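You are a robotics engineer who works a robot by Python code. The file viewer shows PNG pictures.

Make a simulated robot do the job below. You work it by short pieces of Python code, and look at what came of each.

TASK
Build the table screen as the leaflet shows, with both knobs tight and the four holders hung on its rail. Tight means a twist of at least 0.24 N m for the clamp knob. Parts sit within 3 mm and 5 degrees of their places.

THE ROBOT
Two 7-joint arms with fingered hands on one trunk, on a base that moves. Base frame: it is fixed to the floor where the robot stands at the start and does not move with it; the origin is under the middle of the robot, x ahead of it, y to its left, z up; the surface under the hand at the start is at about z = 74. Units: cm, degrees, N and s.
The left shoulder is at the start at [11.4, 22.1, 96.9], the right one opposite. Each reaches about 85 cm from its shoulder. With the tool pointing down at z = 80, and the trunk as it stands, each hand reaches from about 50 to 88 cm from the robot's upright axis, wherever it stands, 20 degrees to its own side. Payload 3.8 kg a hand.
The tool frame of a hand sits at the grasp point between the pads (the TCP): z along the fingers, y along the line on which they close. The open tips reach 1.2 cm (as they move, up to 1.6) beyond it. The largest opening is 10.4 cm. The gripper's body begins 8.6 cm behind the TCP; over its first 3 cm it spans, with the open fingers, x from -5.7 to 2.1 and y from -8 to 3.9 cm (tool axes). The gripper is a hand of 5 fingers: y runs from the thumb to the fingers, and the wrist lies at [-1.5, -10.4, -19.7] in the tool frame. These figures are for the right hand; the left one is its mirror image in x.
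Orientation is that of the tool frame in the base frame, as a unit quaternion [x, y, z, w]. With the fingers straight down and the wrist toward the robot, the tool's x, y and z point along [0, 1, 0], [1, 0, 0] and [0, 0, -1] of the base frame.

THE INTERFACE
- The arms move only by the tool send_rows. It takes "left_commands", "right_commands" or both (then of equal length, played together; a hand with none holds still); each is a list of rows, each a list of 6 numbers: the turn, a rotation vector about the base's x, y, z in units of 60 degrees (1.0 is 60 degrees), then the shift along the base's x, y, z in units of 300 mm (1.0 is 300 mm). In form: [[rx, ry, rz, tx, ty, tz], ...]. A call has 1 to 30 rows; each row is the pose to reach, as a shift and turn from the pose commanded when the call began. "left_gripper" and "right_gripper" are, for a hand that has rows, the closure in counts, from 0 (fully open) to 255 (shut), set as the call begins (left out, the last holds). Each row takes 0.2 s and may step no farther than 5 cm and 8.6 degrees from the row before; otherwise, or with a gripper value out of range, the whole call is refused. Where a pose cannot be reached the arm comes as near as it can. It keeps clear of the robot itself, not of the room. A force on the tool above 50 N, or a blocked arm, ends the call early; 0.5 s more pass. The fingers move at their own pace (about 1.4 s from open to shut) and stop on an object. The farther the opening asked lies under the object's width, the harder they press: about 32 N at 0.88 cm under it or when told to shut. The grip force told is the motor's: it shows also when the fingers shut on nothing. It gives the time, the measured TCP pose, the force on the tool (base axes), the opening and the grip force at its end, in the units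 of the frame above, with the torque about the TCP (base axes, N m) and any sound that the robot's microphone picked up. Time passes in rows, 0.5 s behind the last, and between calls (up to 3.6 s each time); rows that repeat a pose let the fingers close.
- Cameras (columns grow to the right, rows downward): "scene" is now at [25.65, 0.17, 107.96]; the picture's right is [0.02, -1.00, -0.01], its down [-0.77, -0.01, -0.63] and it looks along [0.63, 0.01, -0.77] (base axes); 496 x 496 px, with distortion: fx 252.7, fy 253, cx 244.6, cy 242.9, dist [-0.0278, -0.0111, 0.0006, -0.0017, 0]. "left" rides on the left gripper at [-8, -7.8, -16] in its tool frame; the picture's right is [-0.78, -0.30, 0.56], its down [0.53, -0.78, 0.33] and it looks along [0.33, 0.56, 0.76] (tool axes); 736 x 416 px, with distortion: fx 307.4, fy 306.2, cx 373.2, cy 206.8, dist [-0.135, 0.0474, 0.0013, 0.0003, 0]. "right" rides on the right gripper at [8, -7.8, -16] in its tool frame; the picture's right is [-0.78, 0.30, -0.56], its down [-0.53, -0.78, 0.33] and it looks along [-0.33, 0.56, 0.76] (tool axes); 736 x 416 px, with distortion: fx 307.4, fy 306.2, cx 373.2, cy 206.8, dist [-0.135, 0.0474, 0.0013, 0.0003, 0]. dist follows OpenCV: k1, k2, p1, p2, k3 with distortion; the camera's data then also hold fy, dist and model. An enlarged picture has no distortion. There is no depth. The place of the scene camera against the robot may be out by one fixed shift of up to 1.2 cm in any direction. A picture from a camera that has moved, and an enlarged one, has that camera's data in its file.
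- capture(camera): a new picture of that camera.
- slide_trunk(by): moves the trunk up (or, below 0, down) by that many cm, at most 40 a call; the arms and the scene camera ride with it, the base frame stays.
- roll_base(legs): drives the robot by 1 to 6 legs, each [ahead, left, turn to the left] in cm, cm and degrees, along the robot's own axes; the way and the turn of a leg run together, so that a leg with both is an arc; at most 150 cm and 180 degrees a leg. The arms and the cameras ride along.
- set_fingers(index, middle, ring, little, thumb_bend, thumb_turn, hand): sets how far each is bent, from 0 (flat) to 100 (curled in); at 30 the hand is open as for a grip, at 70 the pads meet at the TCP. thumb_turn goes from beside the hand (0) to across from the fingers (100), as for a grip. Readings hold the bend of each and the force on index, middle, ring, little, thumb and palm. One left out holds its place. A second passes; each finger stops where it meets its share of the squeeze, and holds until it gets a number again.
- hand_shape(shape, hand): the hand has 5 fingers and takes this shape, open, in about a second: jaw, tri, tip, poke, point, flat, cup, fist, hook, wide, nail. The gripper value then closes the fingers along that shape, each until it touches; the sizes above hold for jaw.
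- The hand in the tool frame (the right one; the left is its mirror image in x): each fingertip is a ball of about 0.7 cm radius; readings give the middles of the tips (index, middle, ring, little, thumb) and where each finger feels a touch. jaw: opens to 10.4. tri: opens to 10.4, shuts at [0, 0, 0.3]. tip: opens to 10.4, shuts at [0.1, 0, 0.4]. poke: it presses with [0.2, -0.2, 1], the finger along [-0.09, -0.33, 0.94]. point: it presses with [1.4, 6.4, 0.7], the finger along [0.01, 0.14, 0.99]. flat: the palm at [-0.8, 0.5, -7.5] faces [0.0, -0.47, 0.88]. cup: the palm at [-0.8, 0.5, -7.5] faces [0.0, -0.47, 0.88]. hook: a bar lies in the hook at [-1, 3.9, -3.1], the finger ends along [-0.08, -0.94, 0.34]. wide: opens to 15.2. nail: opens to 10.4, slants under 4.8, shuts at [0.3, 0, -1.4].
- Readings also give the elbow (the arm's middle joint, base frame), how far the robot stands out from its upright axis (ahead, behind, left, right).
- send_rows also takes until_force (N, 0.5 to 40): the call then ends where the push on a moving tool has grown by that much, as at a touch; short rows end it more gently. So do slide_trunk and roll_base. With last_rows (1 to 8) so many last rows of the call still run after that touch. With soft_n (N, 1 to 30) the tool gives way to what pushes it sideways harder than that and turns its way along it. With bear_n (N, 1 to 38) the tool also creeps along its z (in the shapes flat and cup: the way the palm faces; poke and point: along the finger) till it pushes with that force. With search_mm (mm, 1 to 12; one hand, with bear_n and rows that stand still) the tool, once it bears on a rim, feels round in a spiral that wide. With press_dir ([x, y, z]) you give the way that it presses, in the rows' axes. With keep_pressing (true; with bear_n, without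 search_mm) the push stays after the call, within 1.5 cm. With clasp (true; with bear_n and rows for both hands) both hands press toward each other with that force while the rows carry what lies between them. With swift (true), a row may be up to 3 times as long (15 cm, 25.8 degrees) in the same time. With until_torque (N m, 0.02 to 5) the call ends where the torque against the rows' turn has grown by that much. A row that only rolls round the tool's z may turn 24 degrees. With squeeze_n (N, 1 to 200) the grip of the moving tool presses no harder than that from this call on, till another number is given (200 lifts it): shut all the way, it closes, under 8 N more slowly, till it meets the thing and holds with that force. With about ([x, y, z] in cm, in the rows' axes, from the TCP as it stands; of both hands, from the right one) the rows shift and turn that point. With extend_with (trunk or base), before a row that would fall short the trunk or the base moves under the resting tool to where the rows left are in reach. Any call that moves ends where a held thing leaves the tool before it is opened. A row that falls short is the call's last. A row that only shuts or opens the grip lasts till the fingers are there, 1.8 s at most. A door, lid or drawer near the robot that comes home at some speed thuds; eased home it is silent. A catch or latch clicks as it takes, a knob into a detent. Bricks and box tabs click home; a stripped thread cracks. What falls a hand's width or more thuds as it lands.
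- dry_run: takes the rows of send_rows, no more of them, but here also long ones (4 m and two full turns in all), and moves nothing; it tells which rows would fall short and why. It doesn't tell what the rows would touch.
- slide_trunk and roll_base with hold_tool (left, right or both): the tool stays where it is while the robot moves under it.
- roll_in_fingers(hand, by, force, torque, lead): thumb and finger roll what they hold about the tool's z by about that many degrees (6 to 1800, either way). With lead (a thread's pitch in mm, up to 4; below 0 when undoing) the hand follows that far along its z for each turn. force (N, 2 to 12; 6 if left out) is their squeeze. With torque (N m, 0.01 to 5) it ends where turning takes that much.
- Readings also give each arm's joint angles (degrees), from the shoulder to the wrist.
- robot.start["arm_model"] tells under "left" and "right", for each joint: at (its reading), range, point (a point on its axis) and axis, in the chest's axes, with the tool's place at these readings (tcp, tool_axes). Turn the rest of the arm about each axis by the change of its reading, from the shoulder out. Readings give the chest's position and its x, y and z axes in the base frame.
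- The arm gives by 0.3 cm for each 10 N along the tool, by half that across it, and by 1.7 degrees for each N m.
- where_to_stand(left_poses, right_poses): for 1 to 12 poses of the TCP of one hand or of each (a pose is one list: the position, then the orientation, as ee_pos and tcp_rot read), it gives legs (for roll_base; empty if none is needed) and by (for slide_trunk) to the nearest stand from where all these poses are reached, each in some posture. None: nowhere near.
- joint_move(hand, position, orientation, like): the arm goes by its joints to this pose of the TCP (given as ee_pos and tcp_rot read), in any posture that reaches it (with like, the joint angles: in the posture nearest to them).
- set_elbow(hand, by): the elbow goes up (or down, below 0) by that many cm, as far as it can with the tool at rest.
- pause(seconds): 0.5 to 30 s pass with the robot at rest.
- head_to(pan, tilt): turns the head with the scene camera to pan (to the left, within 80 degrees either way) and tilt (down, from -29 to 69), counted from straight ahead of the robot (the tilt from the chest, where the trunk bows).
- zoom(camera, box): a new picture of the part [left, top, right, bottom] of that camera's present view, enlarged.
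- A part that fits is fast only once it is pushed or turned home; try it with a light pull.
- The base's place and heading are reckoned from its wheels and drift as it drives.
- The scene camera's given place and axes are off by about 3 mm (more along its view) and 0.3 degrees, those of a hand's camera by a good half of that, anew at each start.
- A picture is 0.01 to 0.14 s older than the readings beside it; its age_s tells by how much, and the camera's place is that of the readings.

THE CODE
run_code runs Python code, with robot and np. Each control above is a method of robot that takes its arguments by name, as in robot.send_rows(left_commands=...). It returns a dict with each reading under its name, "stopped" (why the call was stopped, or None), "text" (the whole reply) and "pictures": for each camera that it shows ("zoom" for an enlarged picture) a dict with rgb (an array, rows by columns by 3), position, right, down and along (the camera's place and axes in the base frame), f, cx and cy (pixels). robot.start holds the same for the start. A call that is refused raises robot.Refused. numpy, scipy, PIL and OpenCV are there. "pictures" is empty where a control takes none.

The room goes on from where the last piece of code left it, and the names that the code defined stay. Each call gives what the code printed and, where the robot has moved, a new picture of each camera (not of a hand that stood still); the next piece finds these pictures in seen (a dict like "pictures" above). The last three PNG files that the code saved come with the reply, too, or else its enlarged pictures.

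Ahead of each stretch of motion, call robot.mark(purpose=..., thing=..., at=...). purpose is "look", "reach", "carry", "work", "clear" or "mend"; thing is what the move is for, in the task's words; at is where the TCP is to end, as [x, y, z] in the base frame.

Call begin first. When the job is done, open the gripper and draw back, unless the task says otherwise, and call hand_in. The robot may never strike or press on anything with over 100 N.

Request:
begin()

```text
The code runs in /workdir/runs/start0.
time_s: 0.0
left_ee_pos: [43.85, 16.95, 101.4]
left_tcp_rot: [0.707, 0.707, 0.0, 0.0]
left_wrist_force: [0.1, -0.2, 0.5]
left_moment: [0.0, -0.01, -0.02]
left_finger_gap: 10.38
left_gripper_force: 0.0
left_shape: jaw
left_bend: [30.0, 30.0, 30.0, 30.0, 30.0, 97.0]
left_finger forces: [0.0, 0.0, 0.0, 0.1, 0.0, 0.0]
left_fingertips: [[-0.54, 5.82, 0.24], [1.07, 5.91, 0.4], [2.85, 6.0, 0.06], [4.24, 5.72, -1.87], [-0.02, -5.9, 0.24]]
left_joint angles: [118.7, 54.1, -46.0, 127.6, 87.3, -115.2, 66.2]
left_elbow: [29.86, 44.55, 101.34]
right_ee_pos: [45.93, -18.79, 107.19]
right_tcp_rot: [0.707, 0.707, 0.0, 0.001]
right_wrist_force: [0.0, 0.5, -0.5]
right_moment: [0.0, -0.01, -0.01]
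right_finger_gap: 10.36
right_gripper_force: 0.2
right_shape: jaw
right_bend: [30.0, 30.0, 30.0, 30.0, 30.0, 97.0]
right_finger forces: [0.0, 0.1, 0.0, 0.0, 0.0, 0.0]
right_fingertips: [[0.6, 5.75, 0.32], [-1.07, 5.85, 0.42], [-2.84, 5.93, 0.03], [-4.27, 5.74, -1.9], [0.05, -5.86, 0.23]]
right_joint angles: [130.4, 52.8, -52.5, 114.9, 89.3, -115.2, 58.3]
right_elbow: [29.58, -43.91, 104.82]
trunk travel left (down, up): [-7.5, 38.1]
robot x, y, heading: [0.2, -0.14, 0.1]
stands out: [53.5, 32.2, 52.1, 51.7]
chest position: [7.64, -0.01, 98.4]
chest axes: [[0.9295, 0.0, -0.3689], [0.0, 1.0, 0.0], [0.3689, 0.0, 0.9295]]
head pan, tilt: [1.0, 29.0]
at 0 s; pictures: scene, right, left
```

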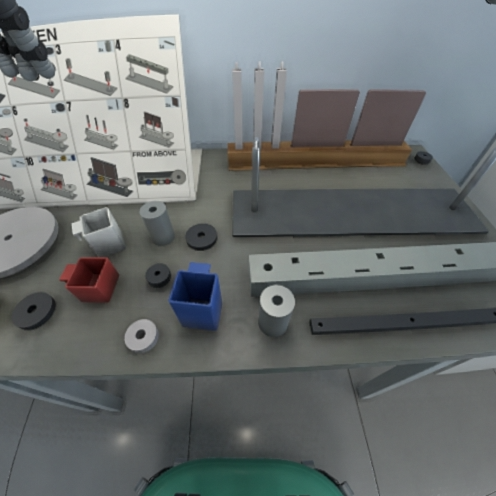

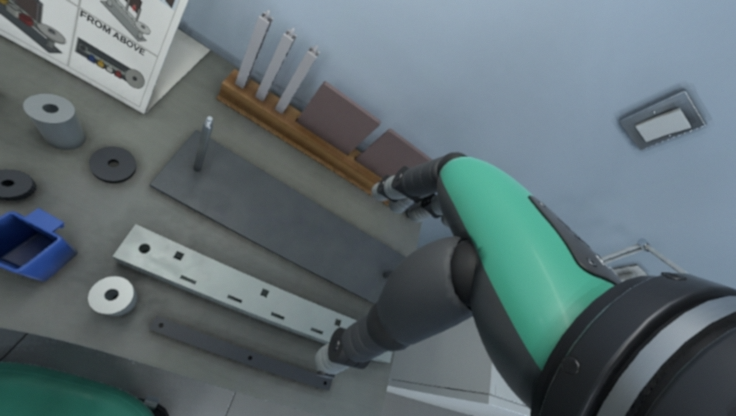

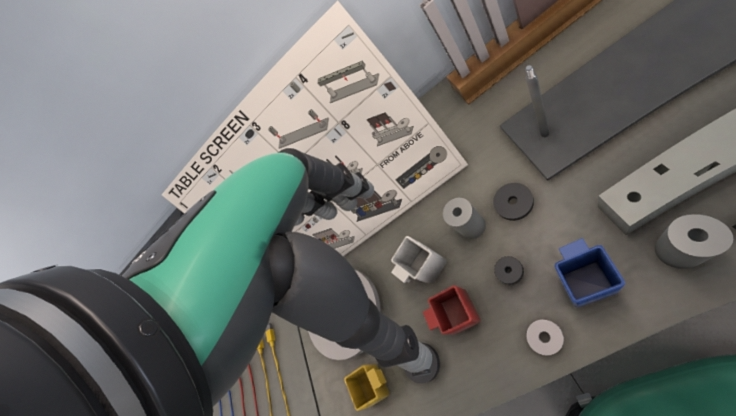

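```python
import numpy as np, json
from PIL import Image
print(robot.start.keys())
for k,v in robot.start['pictures'].items():
    print(k,{a:b for a,b in v.items() if a!='rgb'})
print(robot.start['arm_model'])
def sv(p,name,scale=1):
    im=Image.fromarray(np.asarray(p['rgb']).astype('uint8'))
    if scale!=1: im=im.resize((int(im.width*scale),int(im.height*scale)),Image.LANCZOS)
    im.save(name)
r=robot.zoom(camera='scene',box=[0,10,200,210])
print(r['text'])
print({a:b for a,b in r['pictures']['zoom'].items() if a!='rgb'}, r['pictures']['zoom']['rgb'].shape)
```

```text
dict_keys(['stopped', 'text', 'time_s', 'left_ee_pos', 'left_tcp_rot', 'left_wrist_force', 'left_moment', 'left_finger_gap', 'left_gripper_force', 'left_shape', 'left_bend', 'left_finger forces', 'left_fingertips', 'left_joint angles', 'left_elbow', 'right_ee_pos', 'right_tcp_rot', 'right_wrist_force', 'right_moment', 'right_finger_gap', 'right_gripper_force', 'right_shape', 'right_bend', 'right_finger forces', 'right_fingertips', 'right_joint angles', 'right_elbow', 'trunk travel left (down, up)', 'robot x, y, heading', 'stands out', 'chest position', 'chest axes', 'head pan, tilt', 'pictures', 'arm_model'])
scene {'position': array([ 25.65,   0.17, 107.96]), 'right': array([ 0.0157, -0.9999, -0.0062]), 'down': array([-0.7735, -0.0082, -0.6337]), 'along': array([ 0.6336,  0.0147, -0.7736]), 'f': 252.7, 'cx': 244.6, 'cy': 242.9, 'fy': 253.0, 'dist': array([-0.0278, -0.0111,  0.0006, -0.0017,  0.    ]), 'model': 'radial', 'age_s': 0.02}
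right {'position': array([ 38.3 , -10.72, 123.15]), 'right': array([ 0.2964, -0.7764,  0.5562]), 'down': array([-0.7765, -0.535 , -0.3331]), 'along': array([ 0.5562, -0.3331, -0.7613]), 'f': 307.4, 'cx': 373.2, 'cy': 206.8, 'fy': 306.2, 'dist': array([-0.135 ,  0.0474,  0.0013,  0.0003,  0.    ]), 'model': 'radial', 'age_s': 0.041}
left {'position': array([ 36.03,   9.05, 117.34]), 'right': array([-0.2963, -0.7769, -0.5556]), 'down': array([-0.7772,  0.5342, -0.3325]), 'along': array([ 0.5551,  0.3333, -0.7621]), 'f': 307.4, 'cx': 373.2, 'cy': 206.8, 'fy': 306.2, 'dist': array([-0.135 ,  0.0474,  0.0013,  0.0003,  0.    ]), 'model': 'radial', 'age_s': 0.049}
{'left': {'at': [118.69, 54.11, -45.99, 127.58, 87.35, -115.17, 66.21], 'range': [[-66.0, 170.0], [-23.0, 147.0], [-147.0, 147.0], [2.0, 144.0], [-164.0, 164.0], [-115.0, 115.0], [-172.0, 172.0]], 'point': [[3.96, 15.21, 0.02], [3.96, 22.11, 0.02], [8.46, 29.21, 2.48], [19.5, 44.52, 10.87], [19.2, 36.97, 18.73], [15.35, 18.5, 30.62], [20.04, 18.5, 27.75]], 'axis': [[0.0, -1.0, 0.0], [-0.4804, 0.0, 0.877], [-0.5141, -0.8102, -0.2816], [0.8392, -0.4073, -0.3604], [0.1731, 0.8282, -0.533], [-0.4762, -0.4034, -0.7814], [-0.8539, -0.0001, 0.5204]], 'slides': [False, False, False, False, False, False, False], 'tcp': [32.33, 17.0, 16.13], 'tool_axes': [[-0.0001, 1.0, 0.0001], [0.9295, 0.0, 0.3688], [0.3688, 0.0001, -0.9295]]}, 'right': {'at': [130.44, 52.84, -52.48, 114.86, 89.32, -115.17, 58.27], 'range': [[-66.0, 170.0], [-23.0, 147.0], [-147.0, 147.0], [2.0, 144.0], [-164.0, 164.0], [-115.0, 115.0], [-172.0, 172.0]], 'point': [[3.96, -15.21, 0.02], [3.96, -22.11, 0.02], [7.99, -29.09, 3.45], [17.63, -43.96, 14.05], [17.76, -37.43, 22.77], [15.19, -20.26, 36.77], [19.88, -20.26, 33.91]], 'axis': [[0.0, -1.0, 0.0], [0.6489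, 0.0, -0.7609], [0.4596, -0.7969, 0.392], [-0.884, -0.3679, 0.2886], [-0.1155, 0.7698, 0.6277], [0.4426, -0.5259, 0.7263], [0.854, 0.0, -0.5203]], 'slides': [False, False, False, False, False, False, False], 'tcp': [32.17, -18.76, 22.29], 'tool_axes': [[0.0, 1.0, 0.0], [0.9295, 0.0, 0.3689], [0.3689, 0.0, -0.9295]]}}
2.14 times; it has an f, cx and cy of its own
{'position': array([ 25.65,   0.17, 107.96]), 'right': array([ 0.0157, -0.9999, -0.0062]), 'down': array([-0.7735, -0.0082, -0.6337]), 'along': array([ 0.6336,  0.0147, -0.7736]), 'f': 539.9, 'cx': 591.3, 'cy': 565.8, 'age_s': 0.02} (496, 496, 3)
at 0 s; pictures: 002_zoom.png
```

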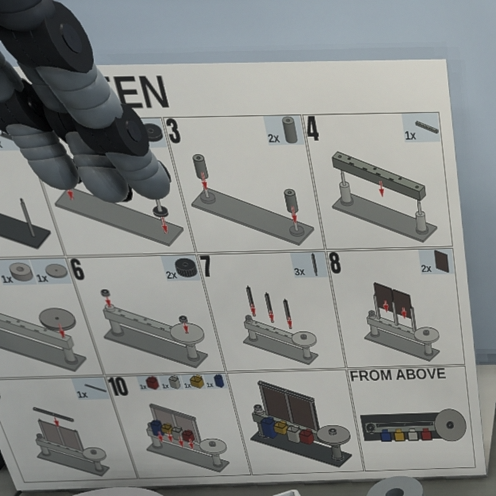

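```python
robot.mark(purpose='look',thing='leaflet',at=[43.85,16.95,101.4])
r=robot.head_to(pan=32,tilt=22)
print(r['text'])
```

```text
time_s: 1.4
left_ee_pos: [43.84, 16.95, 101.4]
left_tcp_rot: [0.707, 0.707, 0.0, 0.0]
left_wrist_force: [-0.5, 0.6, -0.3]
left_moment: [0.01, -0.01, -0.03]
left_finger_gap: 10.38
left_gripper_force: 0.1
left_shape: jaw
left_bend: [30.0, 30.0, 30.0, 30.0, 30.0, 97.0]
left_finger forces: [0.0, 0.0, 0.0, 0.0, 0.0, 0.1]
left_fingertips: [[-0.54, 5.82, 0.24], [1.07, 5.91, 0.4], [2.85, 6.0, 0.06], [4.24, 5.72, -1.87], [-0.02, -5.9, 0.24]]
left_joint angles: [118.7, 54.1, -46.0, 127.6, 87.4, -115.2, 66.2]
left_elbow: [29.86, 44.55, 101.34]
right_ee_pos: [45.92, -18.79, 107.19]
right_tcp_rot: [0.707, 0.707, 0.0, 0.001]
right_wrist_force: [-0.6, 0.1, 0.8]
right_moment: [0.01, -0.02, 0.02]
right_finger_gap: 10.36
right_gripper_force: 0.0
right_shape: jaw
right_bend: [30.0, 30.0, 30.0, 30.0, 30.0, 97.0]
right_finger forces: [0.1, 0.1, 0.1, 0.0, 0.0, 0.1]
right_fingertips: [[0.6, 5.75, 0.32], [-1.07, 5.85, 0.42], [-2.84, 5.93, 0.03], [-4.27, 5.74, -1.9], [0.05, -5.86, 0.23]]
right_joint angles: [130.4, 52.8, -52.5, 114.9, 89.3, -115.2, 58.3]
right_elbow: [29.58, -43.91, 104.82]
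trunk travel left (down, up): [-7.5, 38.1]
robot x, y, heading: [0.2, -0.14, 0.1]
stands out: [53.5, 32.2, 52.1, 51.7]
chest position: [7.64, -0.01, 98.4]
chest axes: [[0.9295, 0.0, -0.3689], [0.0, 1.0, 0.0], [0.3689, 0.0, 0.9295]]
head pan, tilt: [32.1, 21.9]
at 1 s; pictures: scene
```

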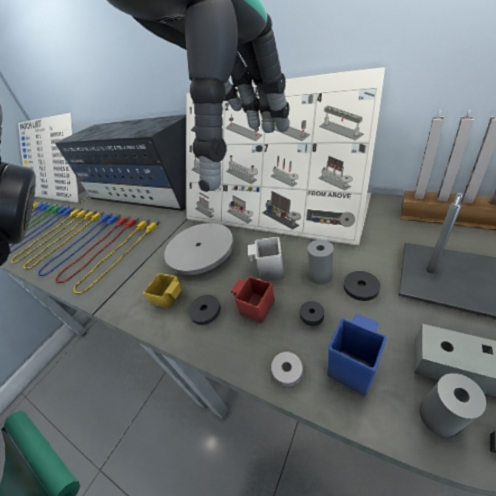

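```python
r=robot.zoom(camera='scene',box=[290,80,390,180]); sv(r['pictures']['zoom'],'a.png',2)
r=robot.zoom(camera='scene',box=[280,165,370,255]); sv(r['pictures']['zoom'],'b.png',2)
r=robot.zoom(camera='scene',box=[185,145,285,245]); sv(r['pictures']['zoom'],'c.png',2)
```

```text
at 1 s; pictures: a.png, b.png, c.png
```

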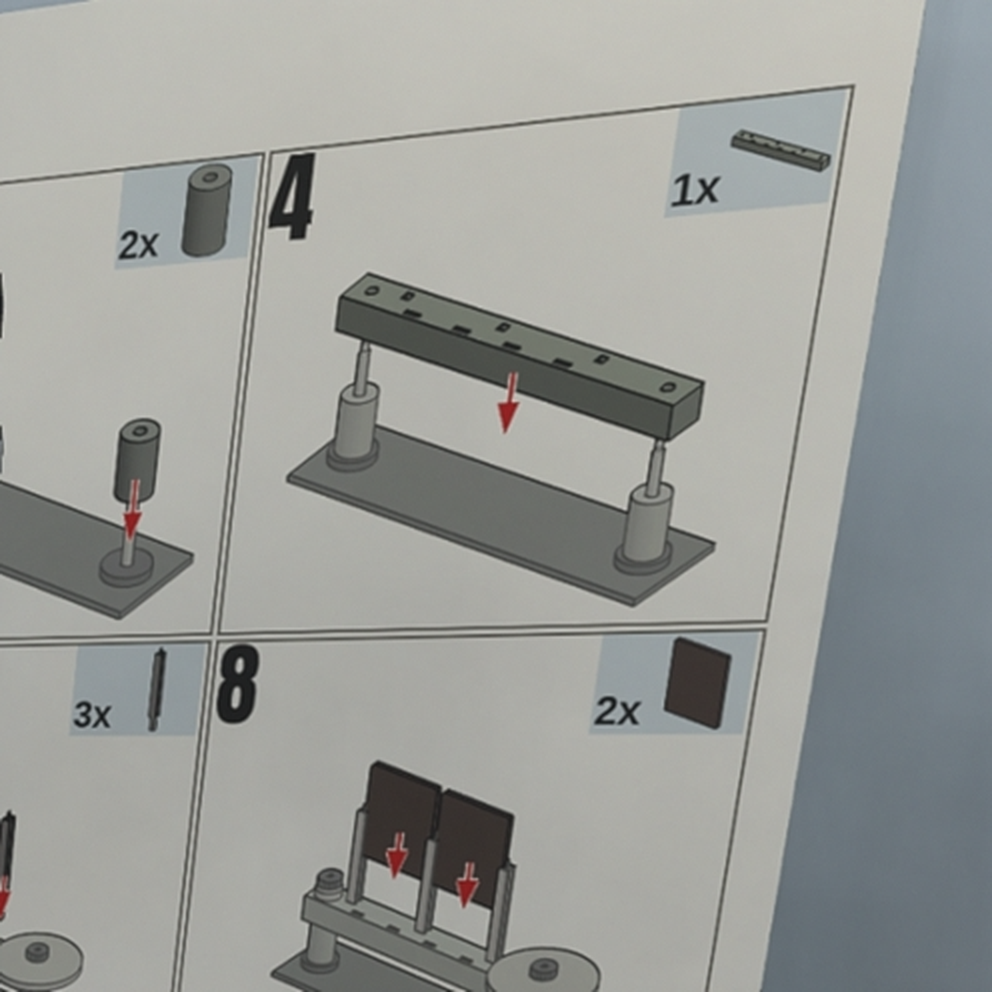

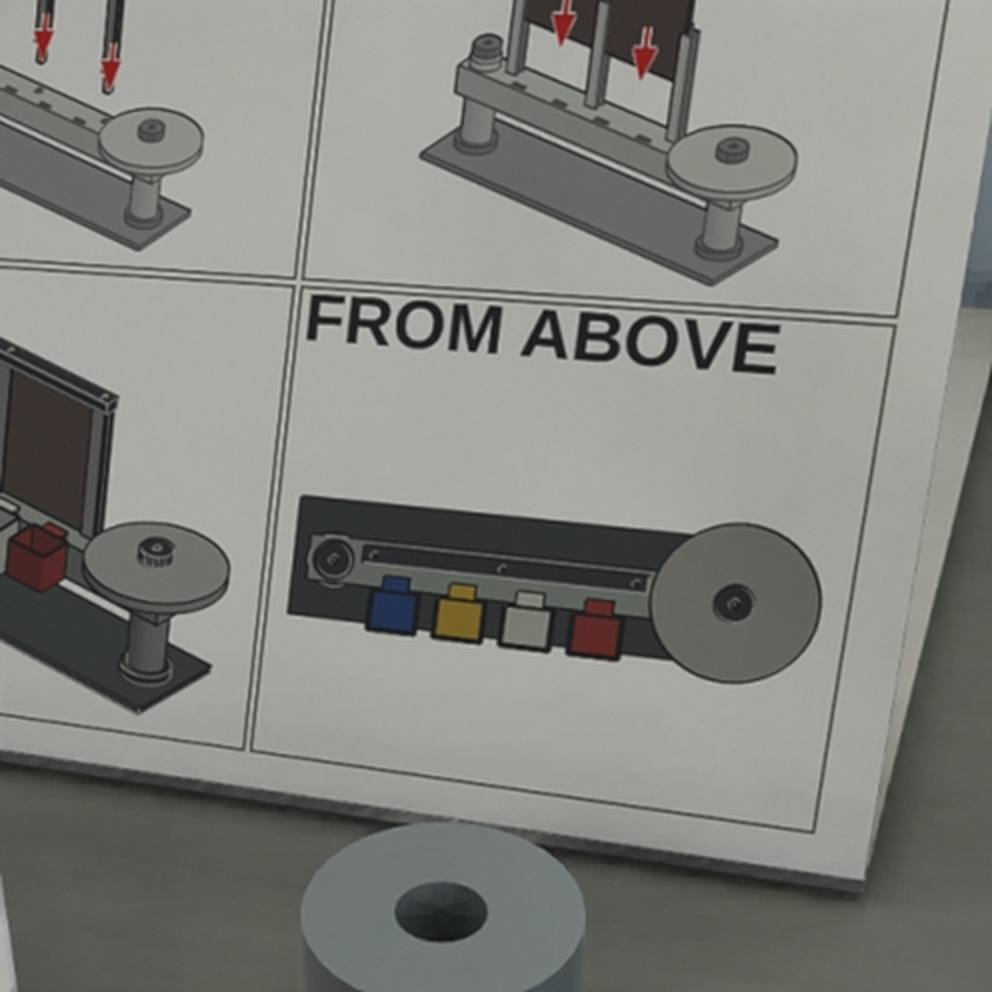

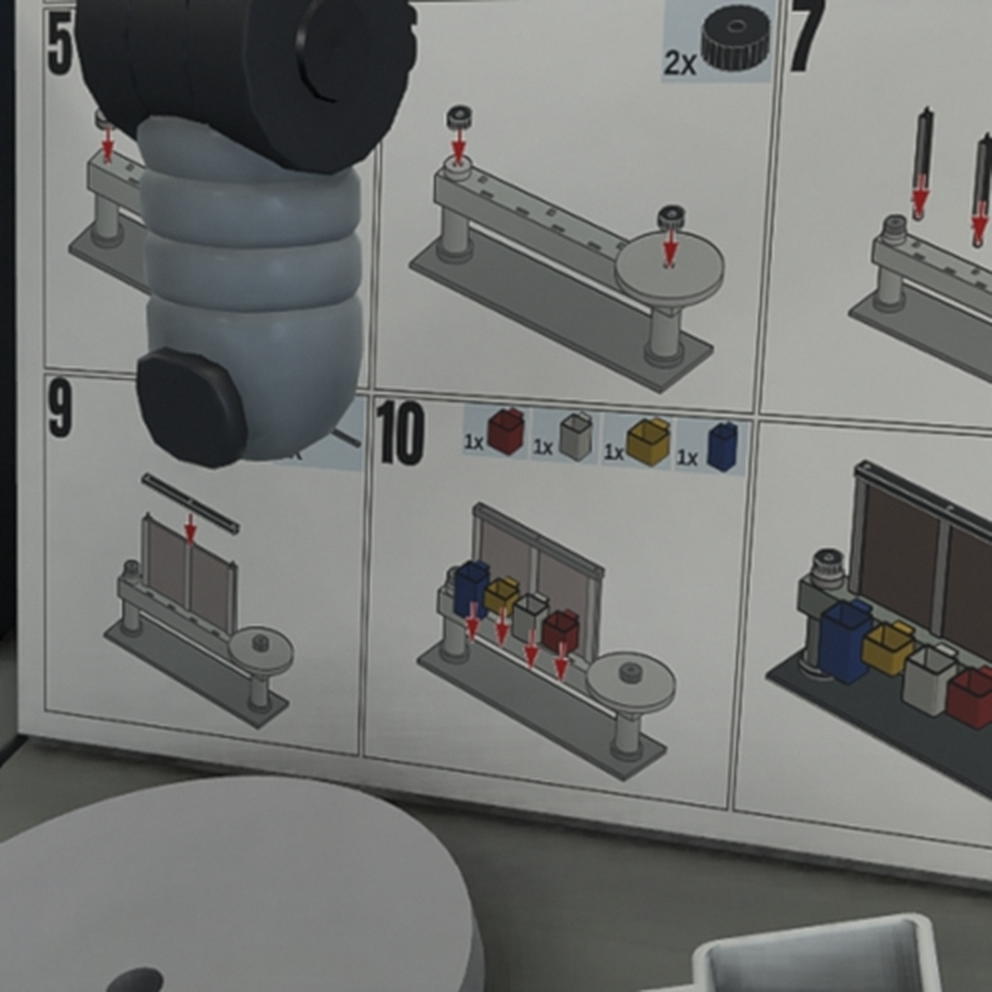

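```python
r=robot.zoom(camera='left',box=[160,100,330,220]); sv(r['pictures']['zoom'],'a.png',2)
r=robot.zoom(camera='scene',box=[185,85,315,175]); sv(r['pictures']['zoom'],'b.png',2)
r=robot.zoom(camera='scene',box=[250,165,340,245]); sv(r['pictures']['zoom'],'c.png',2)
```

```text
at 1 s; pictures: a.png, b.png, c.png
```

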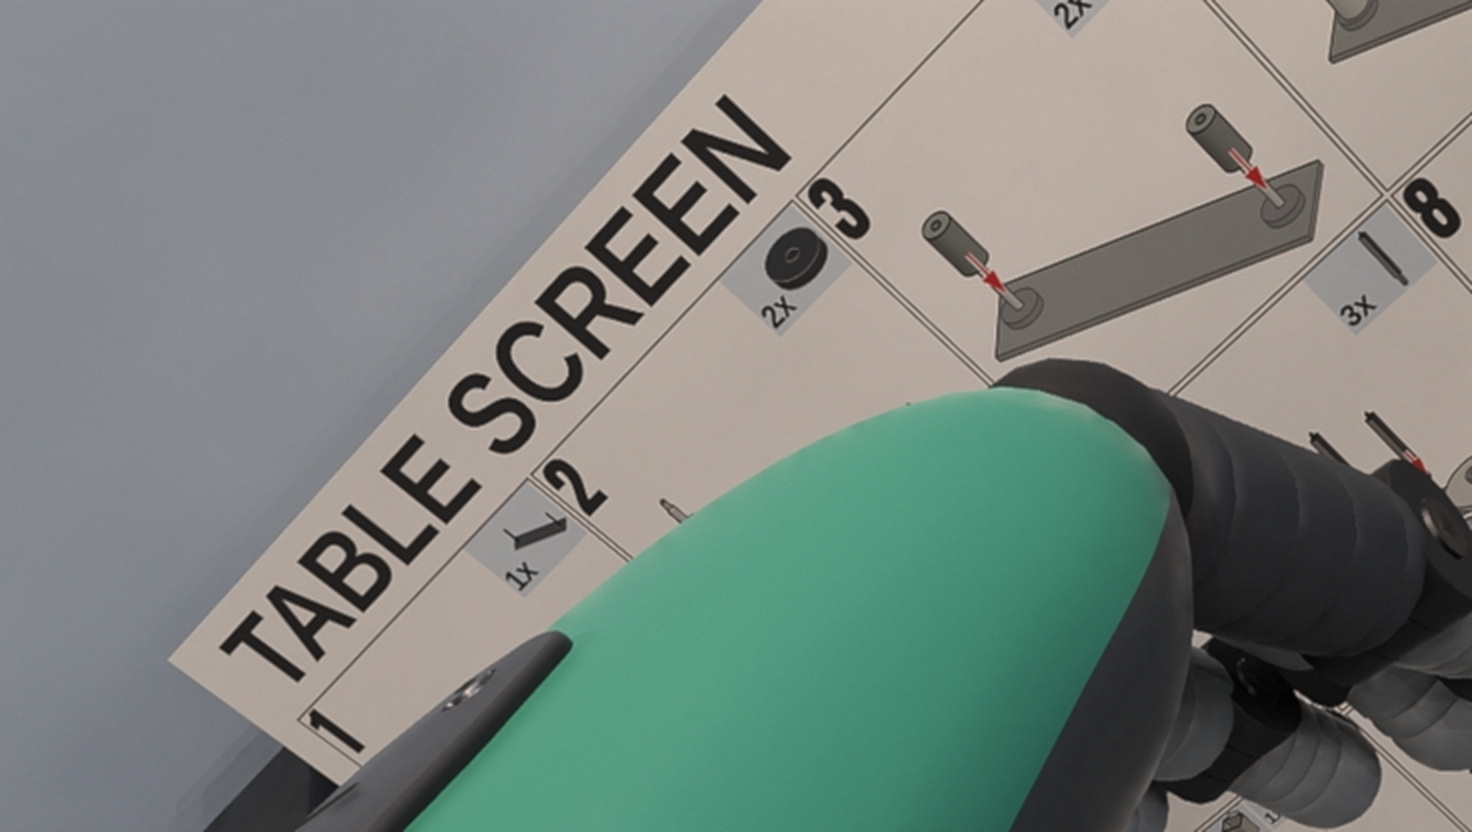

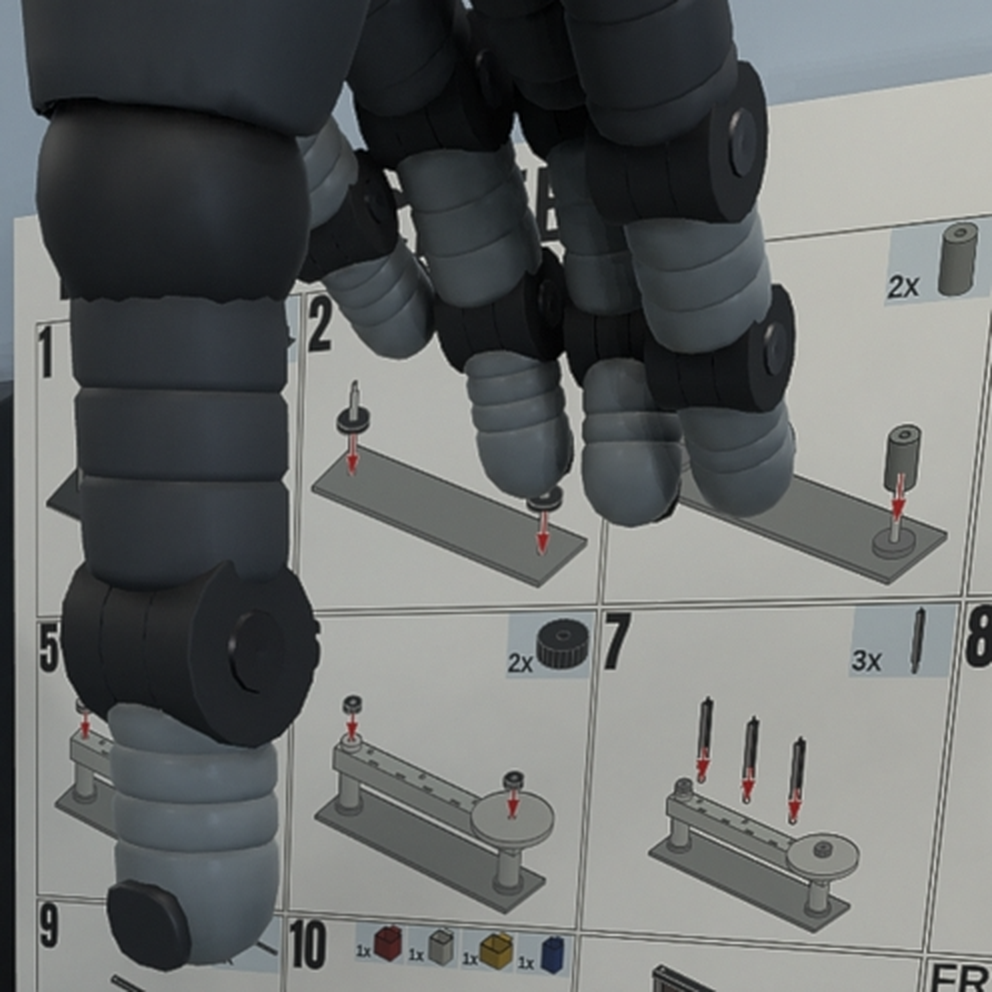

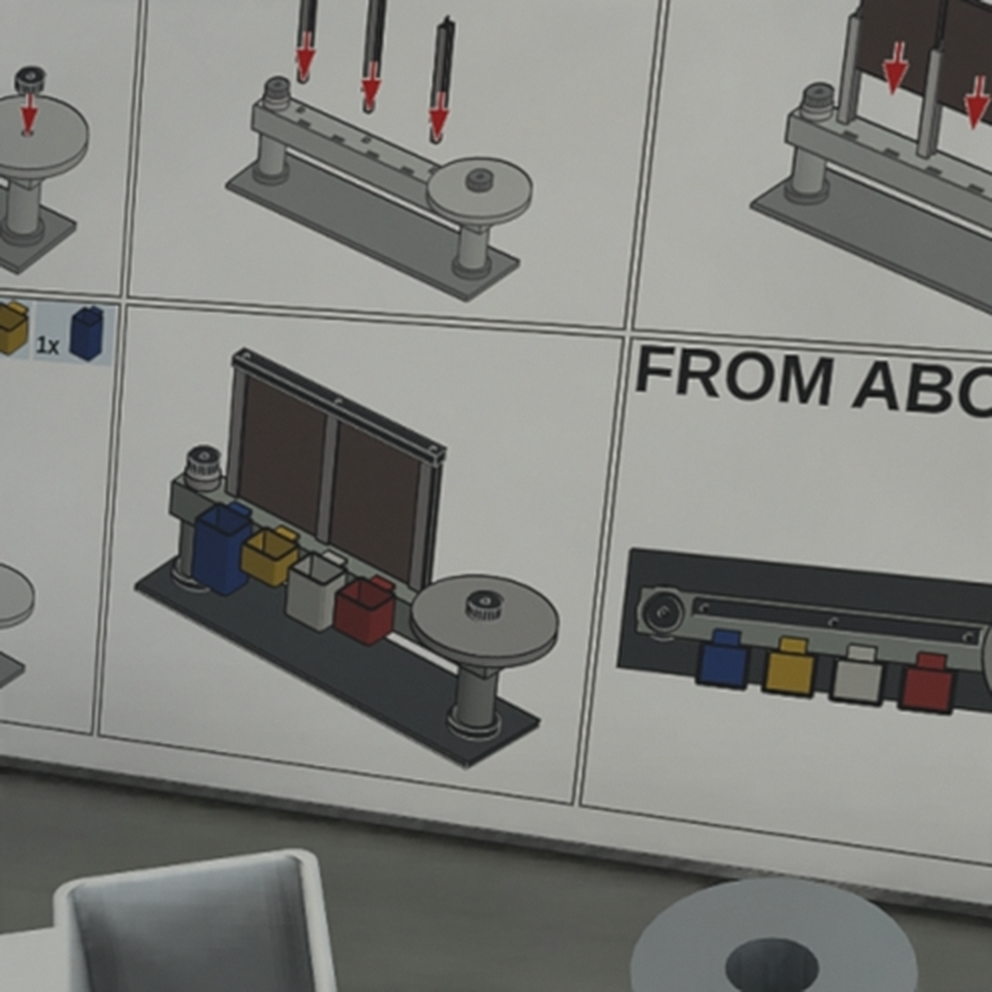

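```python
import cv2, pickle
from scipy.spatial.transform import Rotation as Rot
from scipy.optimize import least_squares
np.set_printoptions(precision=3,suppress=True)
P={}
def ray(p,u,v):
    f=p['f']; fy=p.get('fy',f)
    if 'dist' in p and p['dist'] is not None:
        K=np.array([[f,0,p['cx']],[0,fy,p['cy']],[0,0,1]])
        x,y=cv2.undistortPointsIter(np.array([[[u,v]]],float),K,np.array(p['dist'],float),None,None,(3,50,1e-9))[0,0]
    else:
        x=(u-p['cx'])/f; y=(v-p['cy'])/fy
    d=np.array(p['along'])+x*np.array(p['right'])+y*np.array(p['down'])
    return np.array(p['position'],float), d/np.linalg.norm(d)
def onz(p,u,v,z):
    o,d=ray(p,u,v); return o+d*(z-o[2])/d[2]
def proj(p,X):
    X=np.atleast_2d(np.array(X,float))-np.array(p['position'])
    z=X@np.array(p['along']); x=X@np.array(p['right'])/z; y=X@np.array(p['down'])/z
    f=p['f']; fy=p.get('fy',f)
    if 'dist' in p and p['dist'] is not None:
        k1,k2,p1,p2,k3=p['dist']; r2=x*x+y*y; c=1+k1*r2+k2*r2**2+k3*r2**3
        x,y=x*c+2*p1*x*y+p2*(r2+2*x*x), y*c+p1*(r2+2*y*y)+2*p2*x*y
    return np.stack([f*x+p['cx'],fy*y+p['cy']],1)
def tri(*obs):
    A=np.zeros((3,3)); b=np.zeros(3); rs=[]
    for p,u,v in obs:
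        o,d=ray(p,u,v); M=np.eye(3)-np.outer(d,d); A+=M; b+=M@o; rs.append((o,M))
    X=np.linalg.solve(A,b)
    return X,[round(float(np.linalg.norm(M@(X-o))),2) for o,M in rs]
def Z(name,cam,box,scale=2,save=True):
    r=robot.zoom(camera=cam,box=[int(b) for b in box]); p=r['pictures']['zoom']; 
    # store a scaled camera so that pixel coordinates of the saved picture can be used directly
    q=dict(p); im=Image.fromarray(np.asarray(p['rgb']).astype('uint8'))
    im=im.resize((int(im.width*scale),int(im.height*scale)),Image.LANCZOS)
    q['rgb']=np.array(im); q['f']=p['f']*scale; q['cx']=(p['cx']+.5)*scale-.5; q['cy']=(p['cy']+.5)*scale-.5
    P[name]=q
    if save: im.save(name+'.png')
    return q
P['s0']=robot.start['pictures']['scene']; P['l0']=robot.start['pictures']['left']; P['r0']=robot.start['pictures']['right']
P['s1']=seen['scene']
Z('s1a','scene',[130,210,290,370]); Z('s1b','scene',[260,230,420,400]); Z('l0a','left',[320,170,640,416])
```

```text
at 1 s; pictures: s1a.png, s1b.png, l0a.png
```

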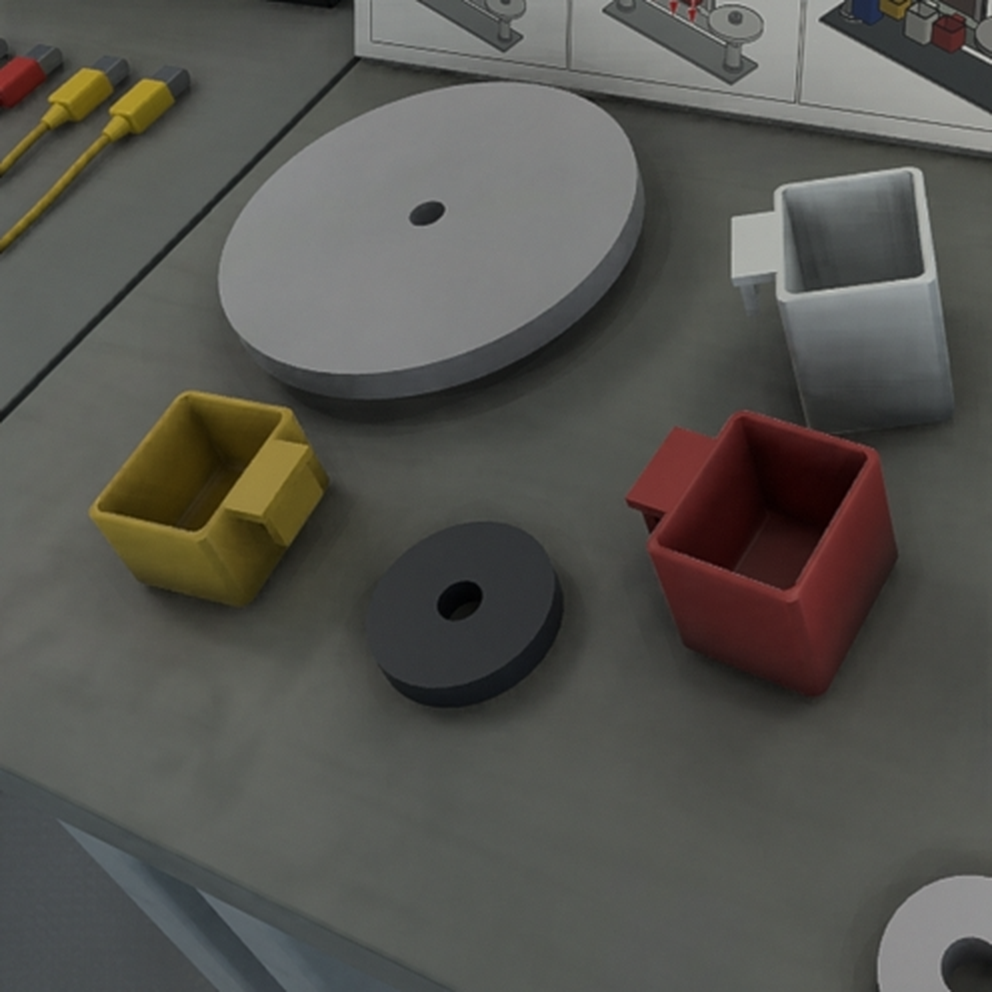

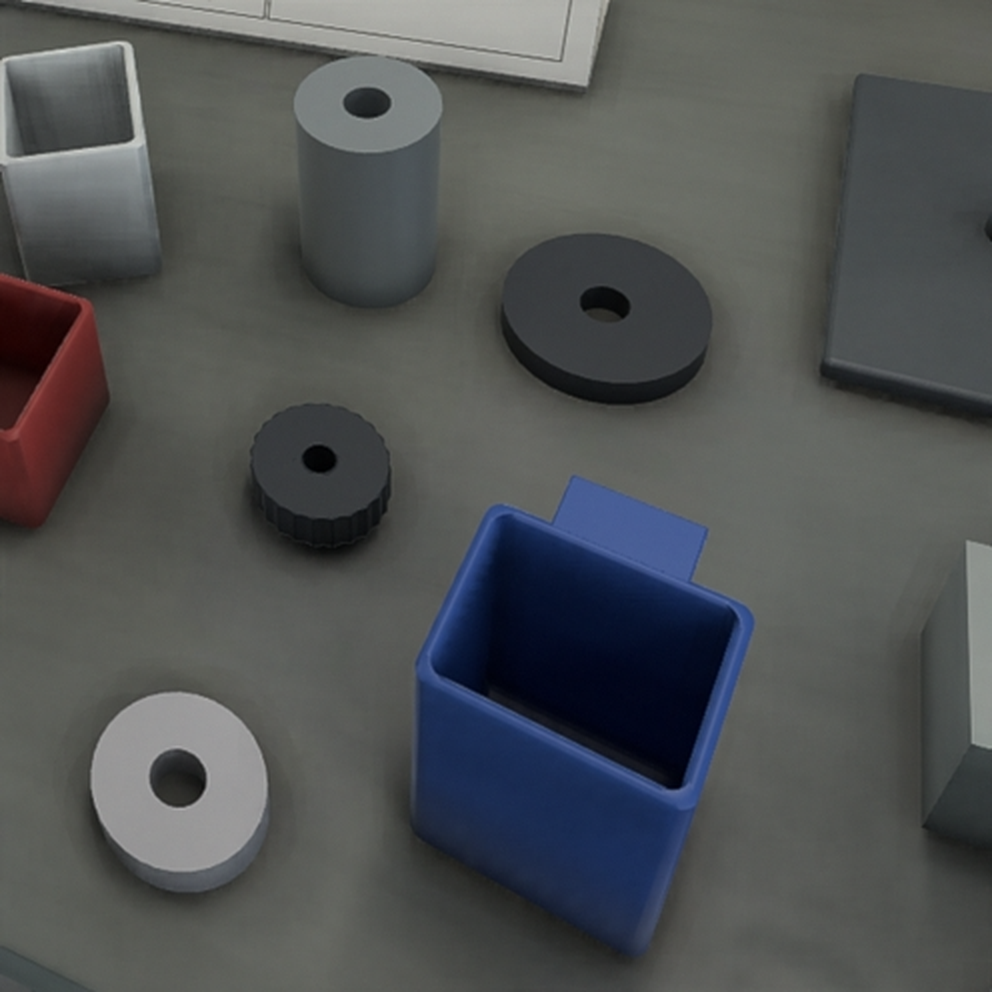

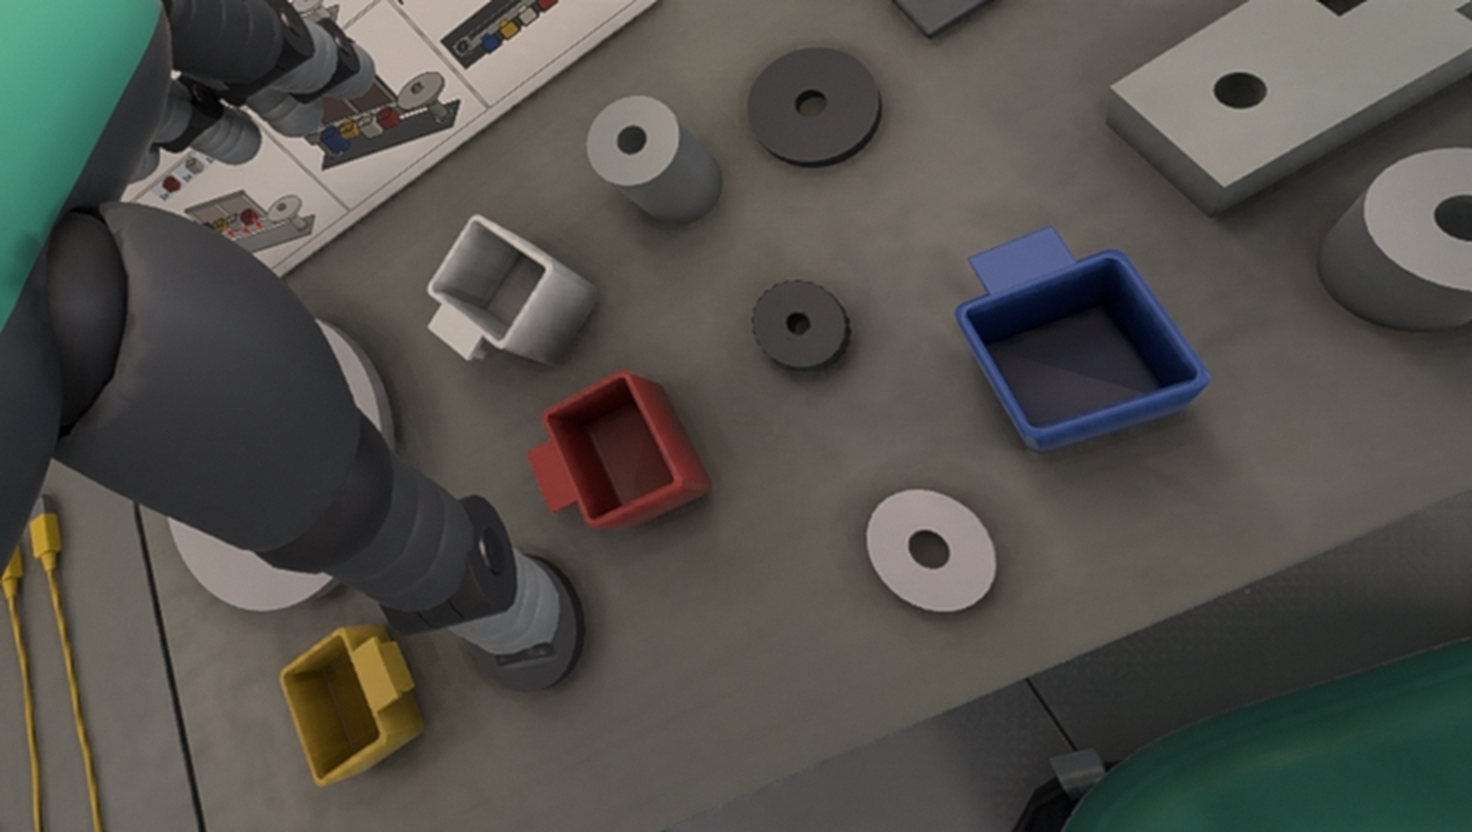

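```python
Z('s1c','scene',[390,230,496,460],save=False); Z('s1d','scene',[390,100,496,290],save=False)
robot.mark(purpose='look',thing='base plate, rail and rack',at=[45.9,-18.8,107.2])
r=robot.head_to(pan=-28,tilt=26)
P['s2']=r['pictures']['scene']
sv(P['s2'],'s2.png',2)
Z('r0a','right',[100,100,420,400]); Z('r0b','right',[200,0,440,210])
```

```text
Traceback (most recent call last):
  File "code6", line 5, in <module>
    P['s2']=r['pictures']['scene']
            ~~~~~~~~~~~~~^^^^^^^^^
KeyError: 'scene'
at 3 s; pictures: scene, 014_zoom.png, 015_zoom.png
```

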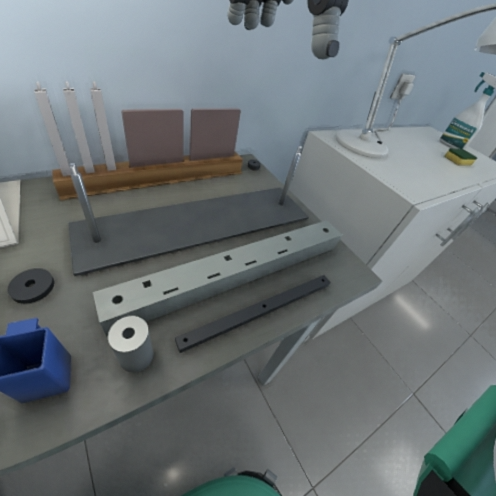

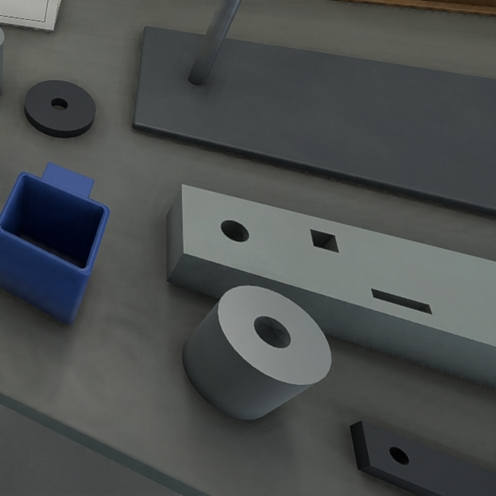

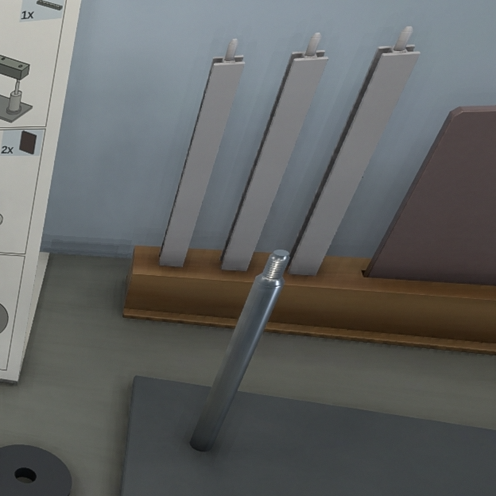

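```python
P['s2']=seen['scene']
Z('s2a','scene',[20,70,190,240]); Z('s2b','scene',[180,95,350,265]); Z('s2c','scene',[80,220,240,380])
```

```text
at 3 s; pictures: s2a.png, s2b.png, s2c.png
```

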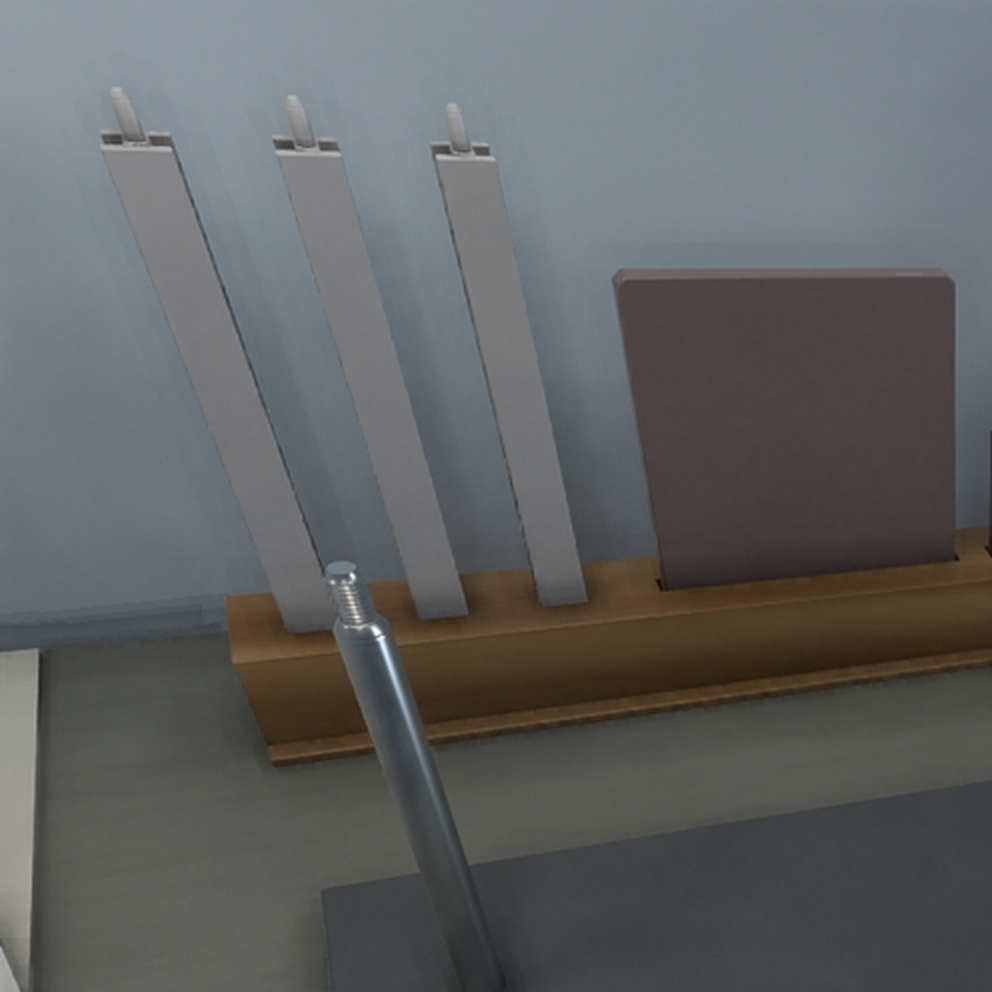

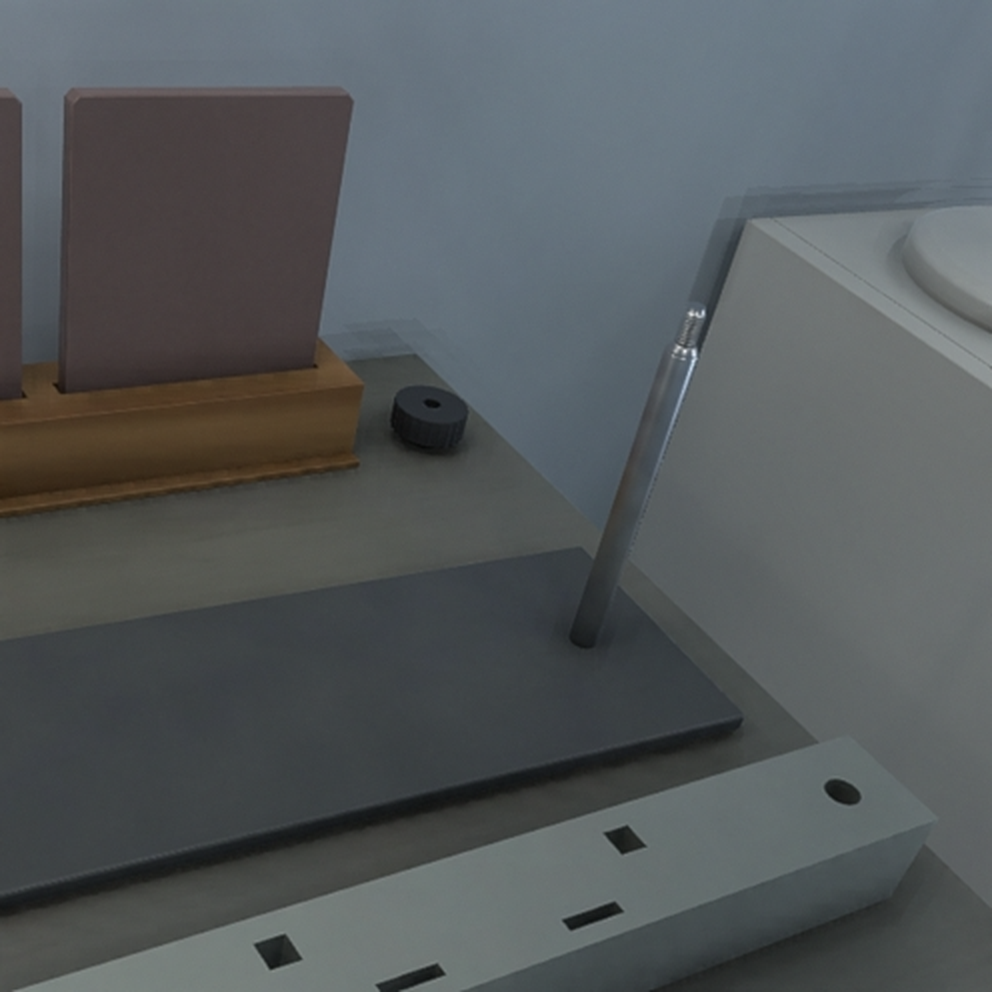

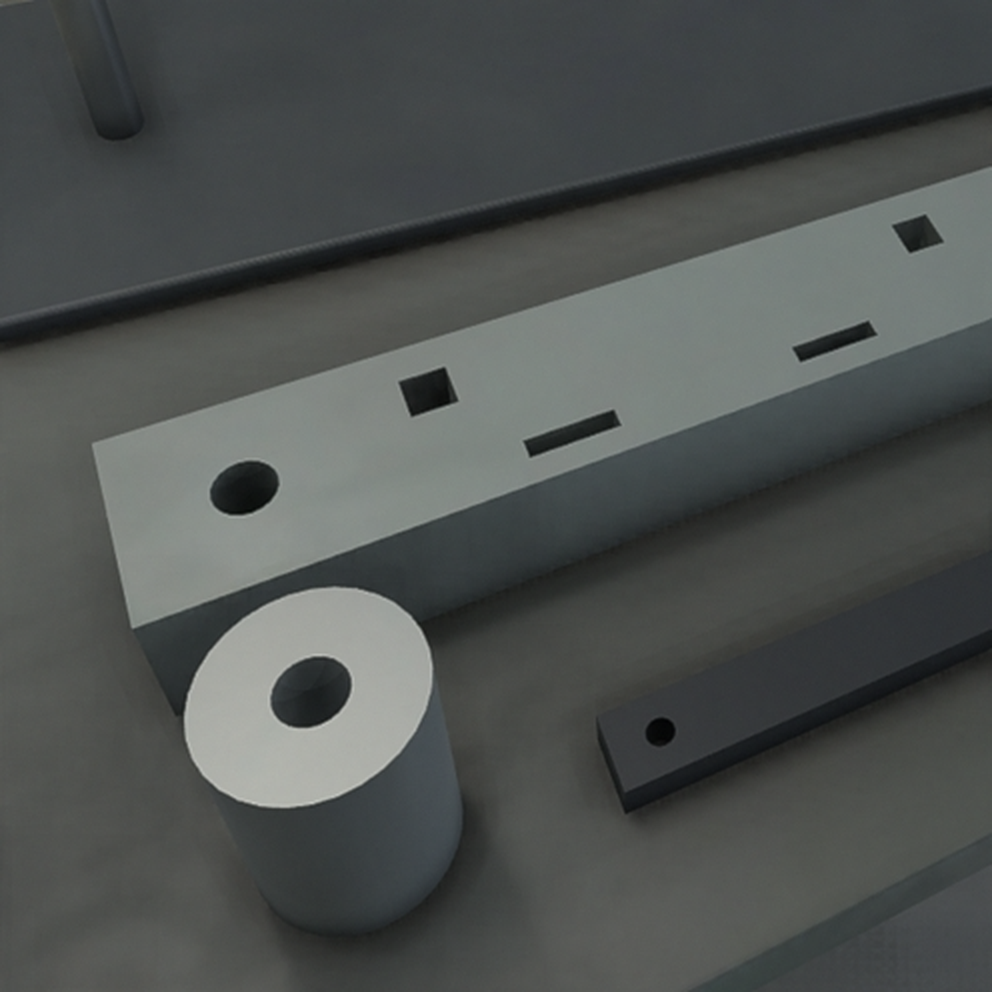

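```python
Z('r0a','right',[80,190,400,400]); Z('r0b','right',[140,0,420,200]); Z('s2d','scene',[200,200,350,330])
```

```text
at 3 s; pictures: r0a.png, r0b.png, s2d.png
```

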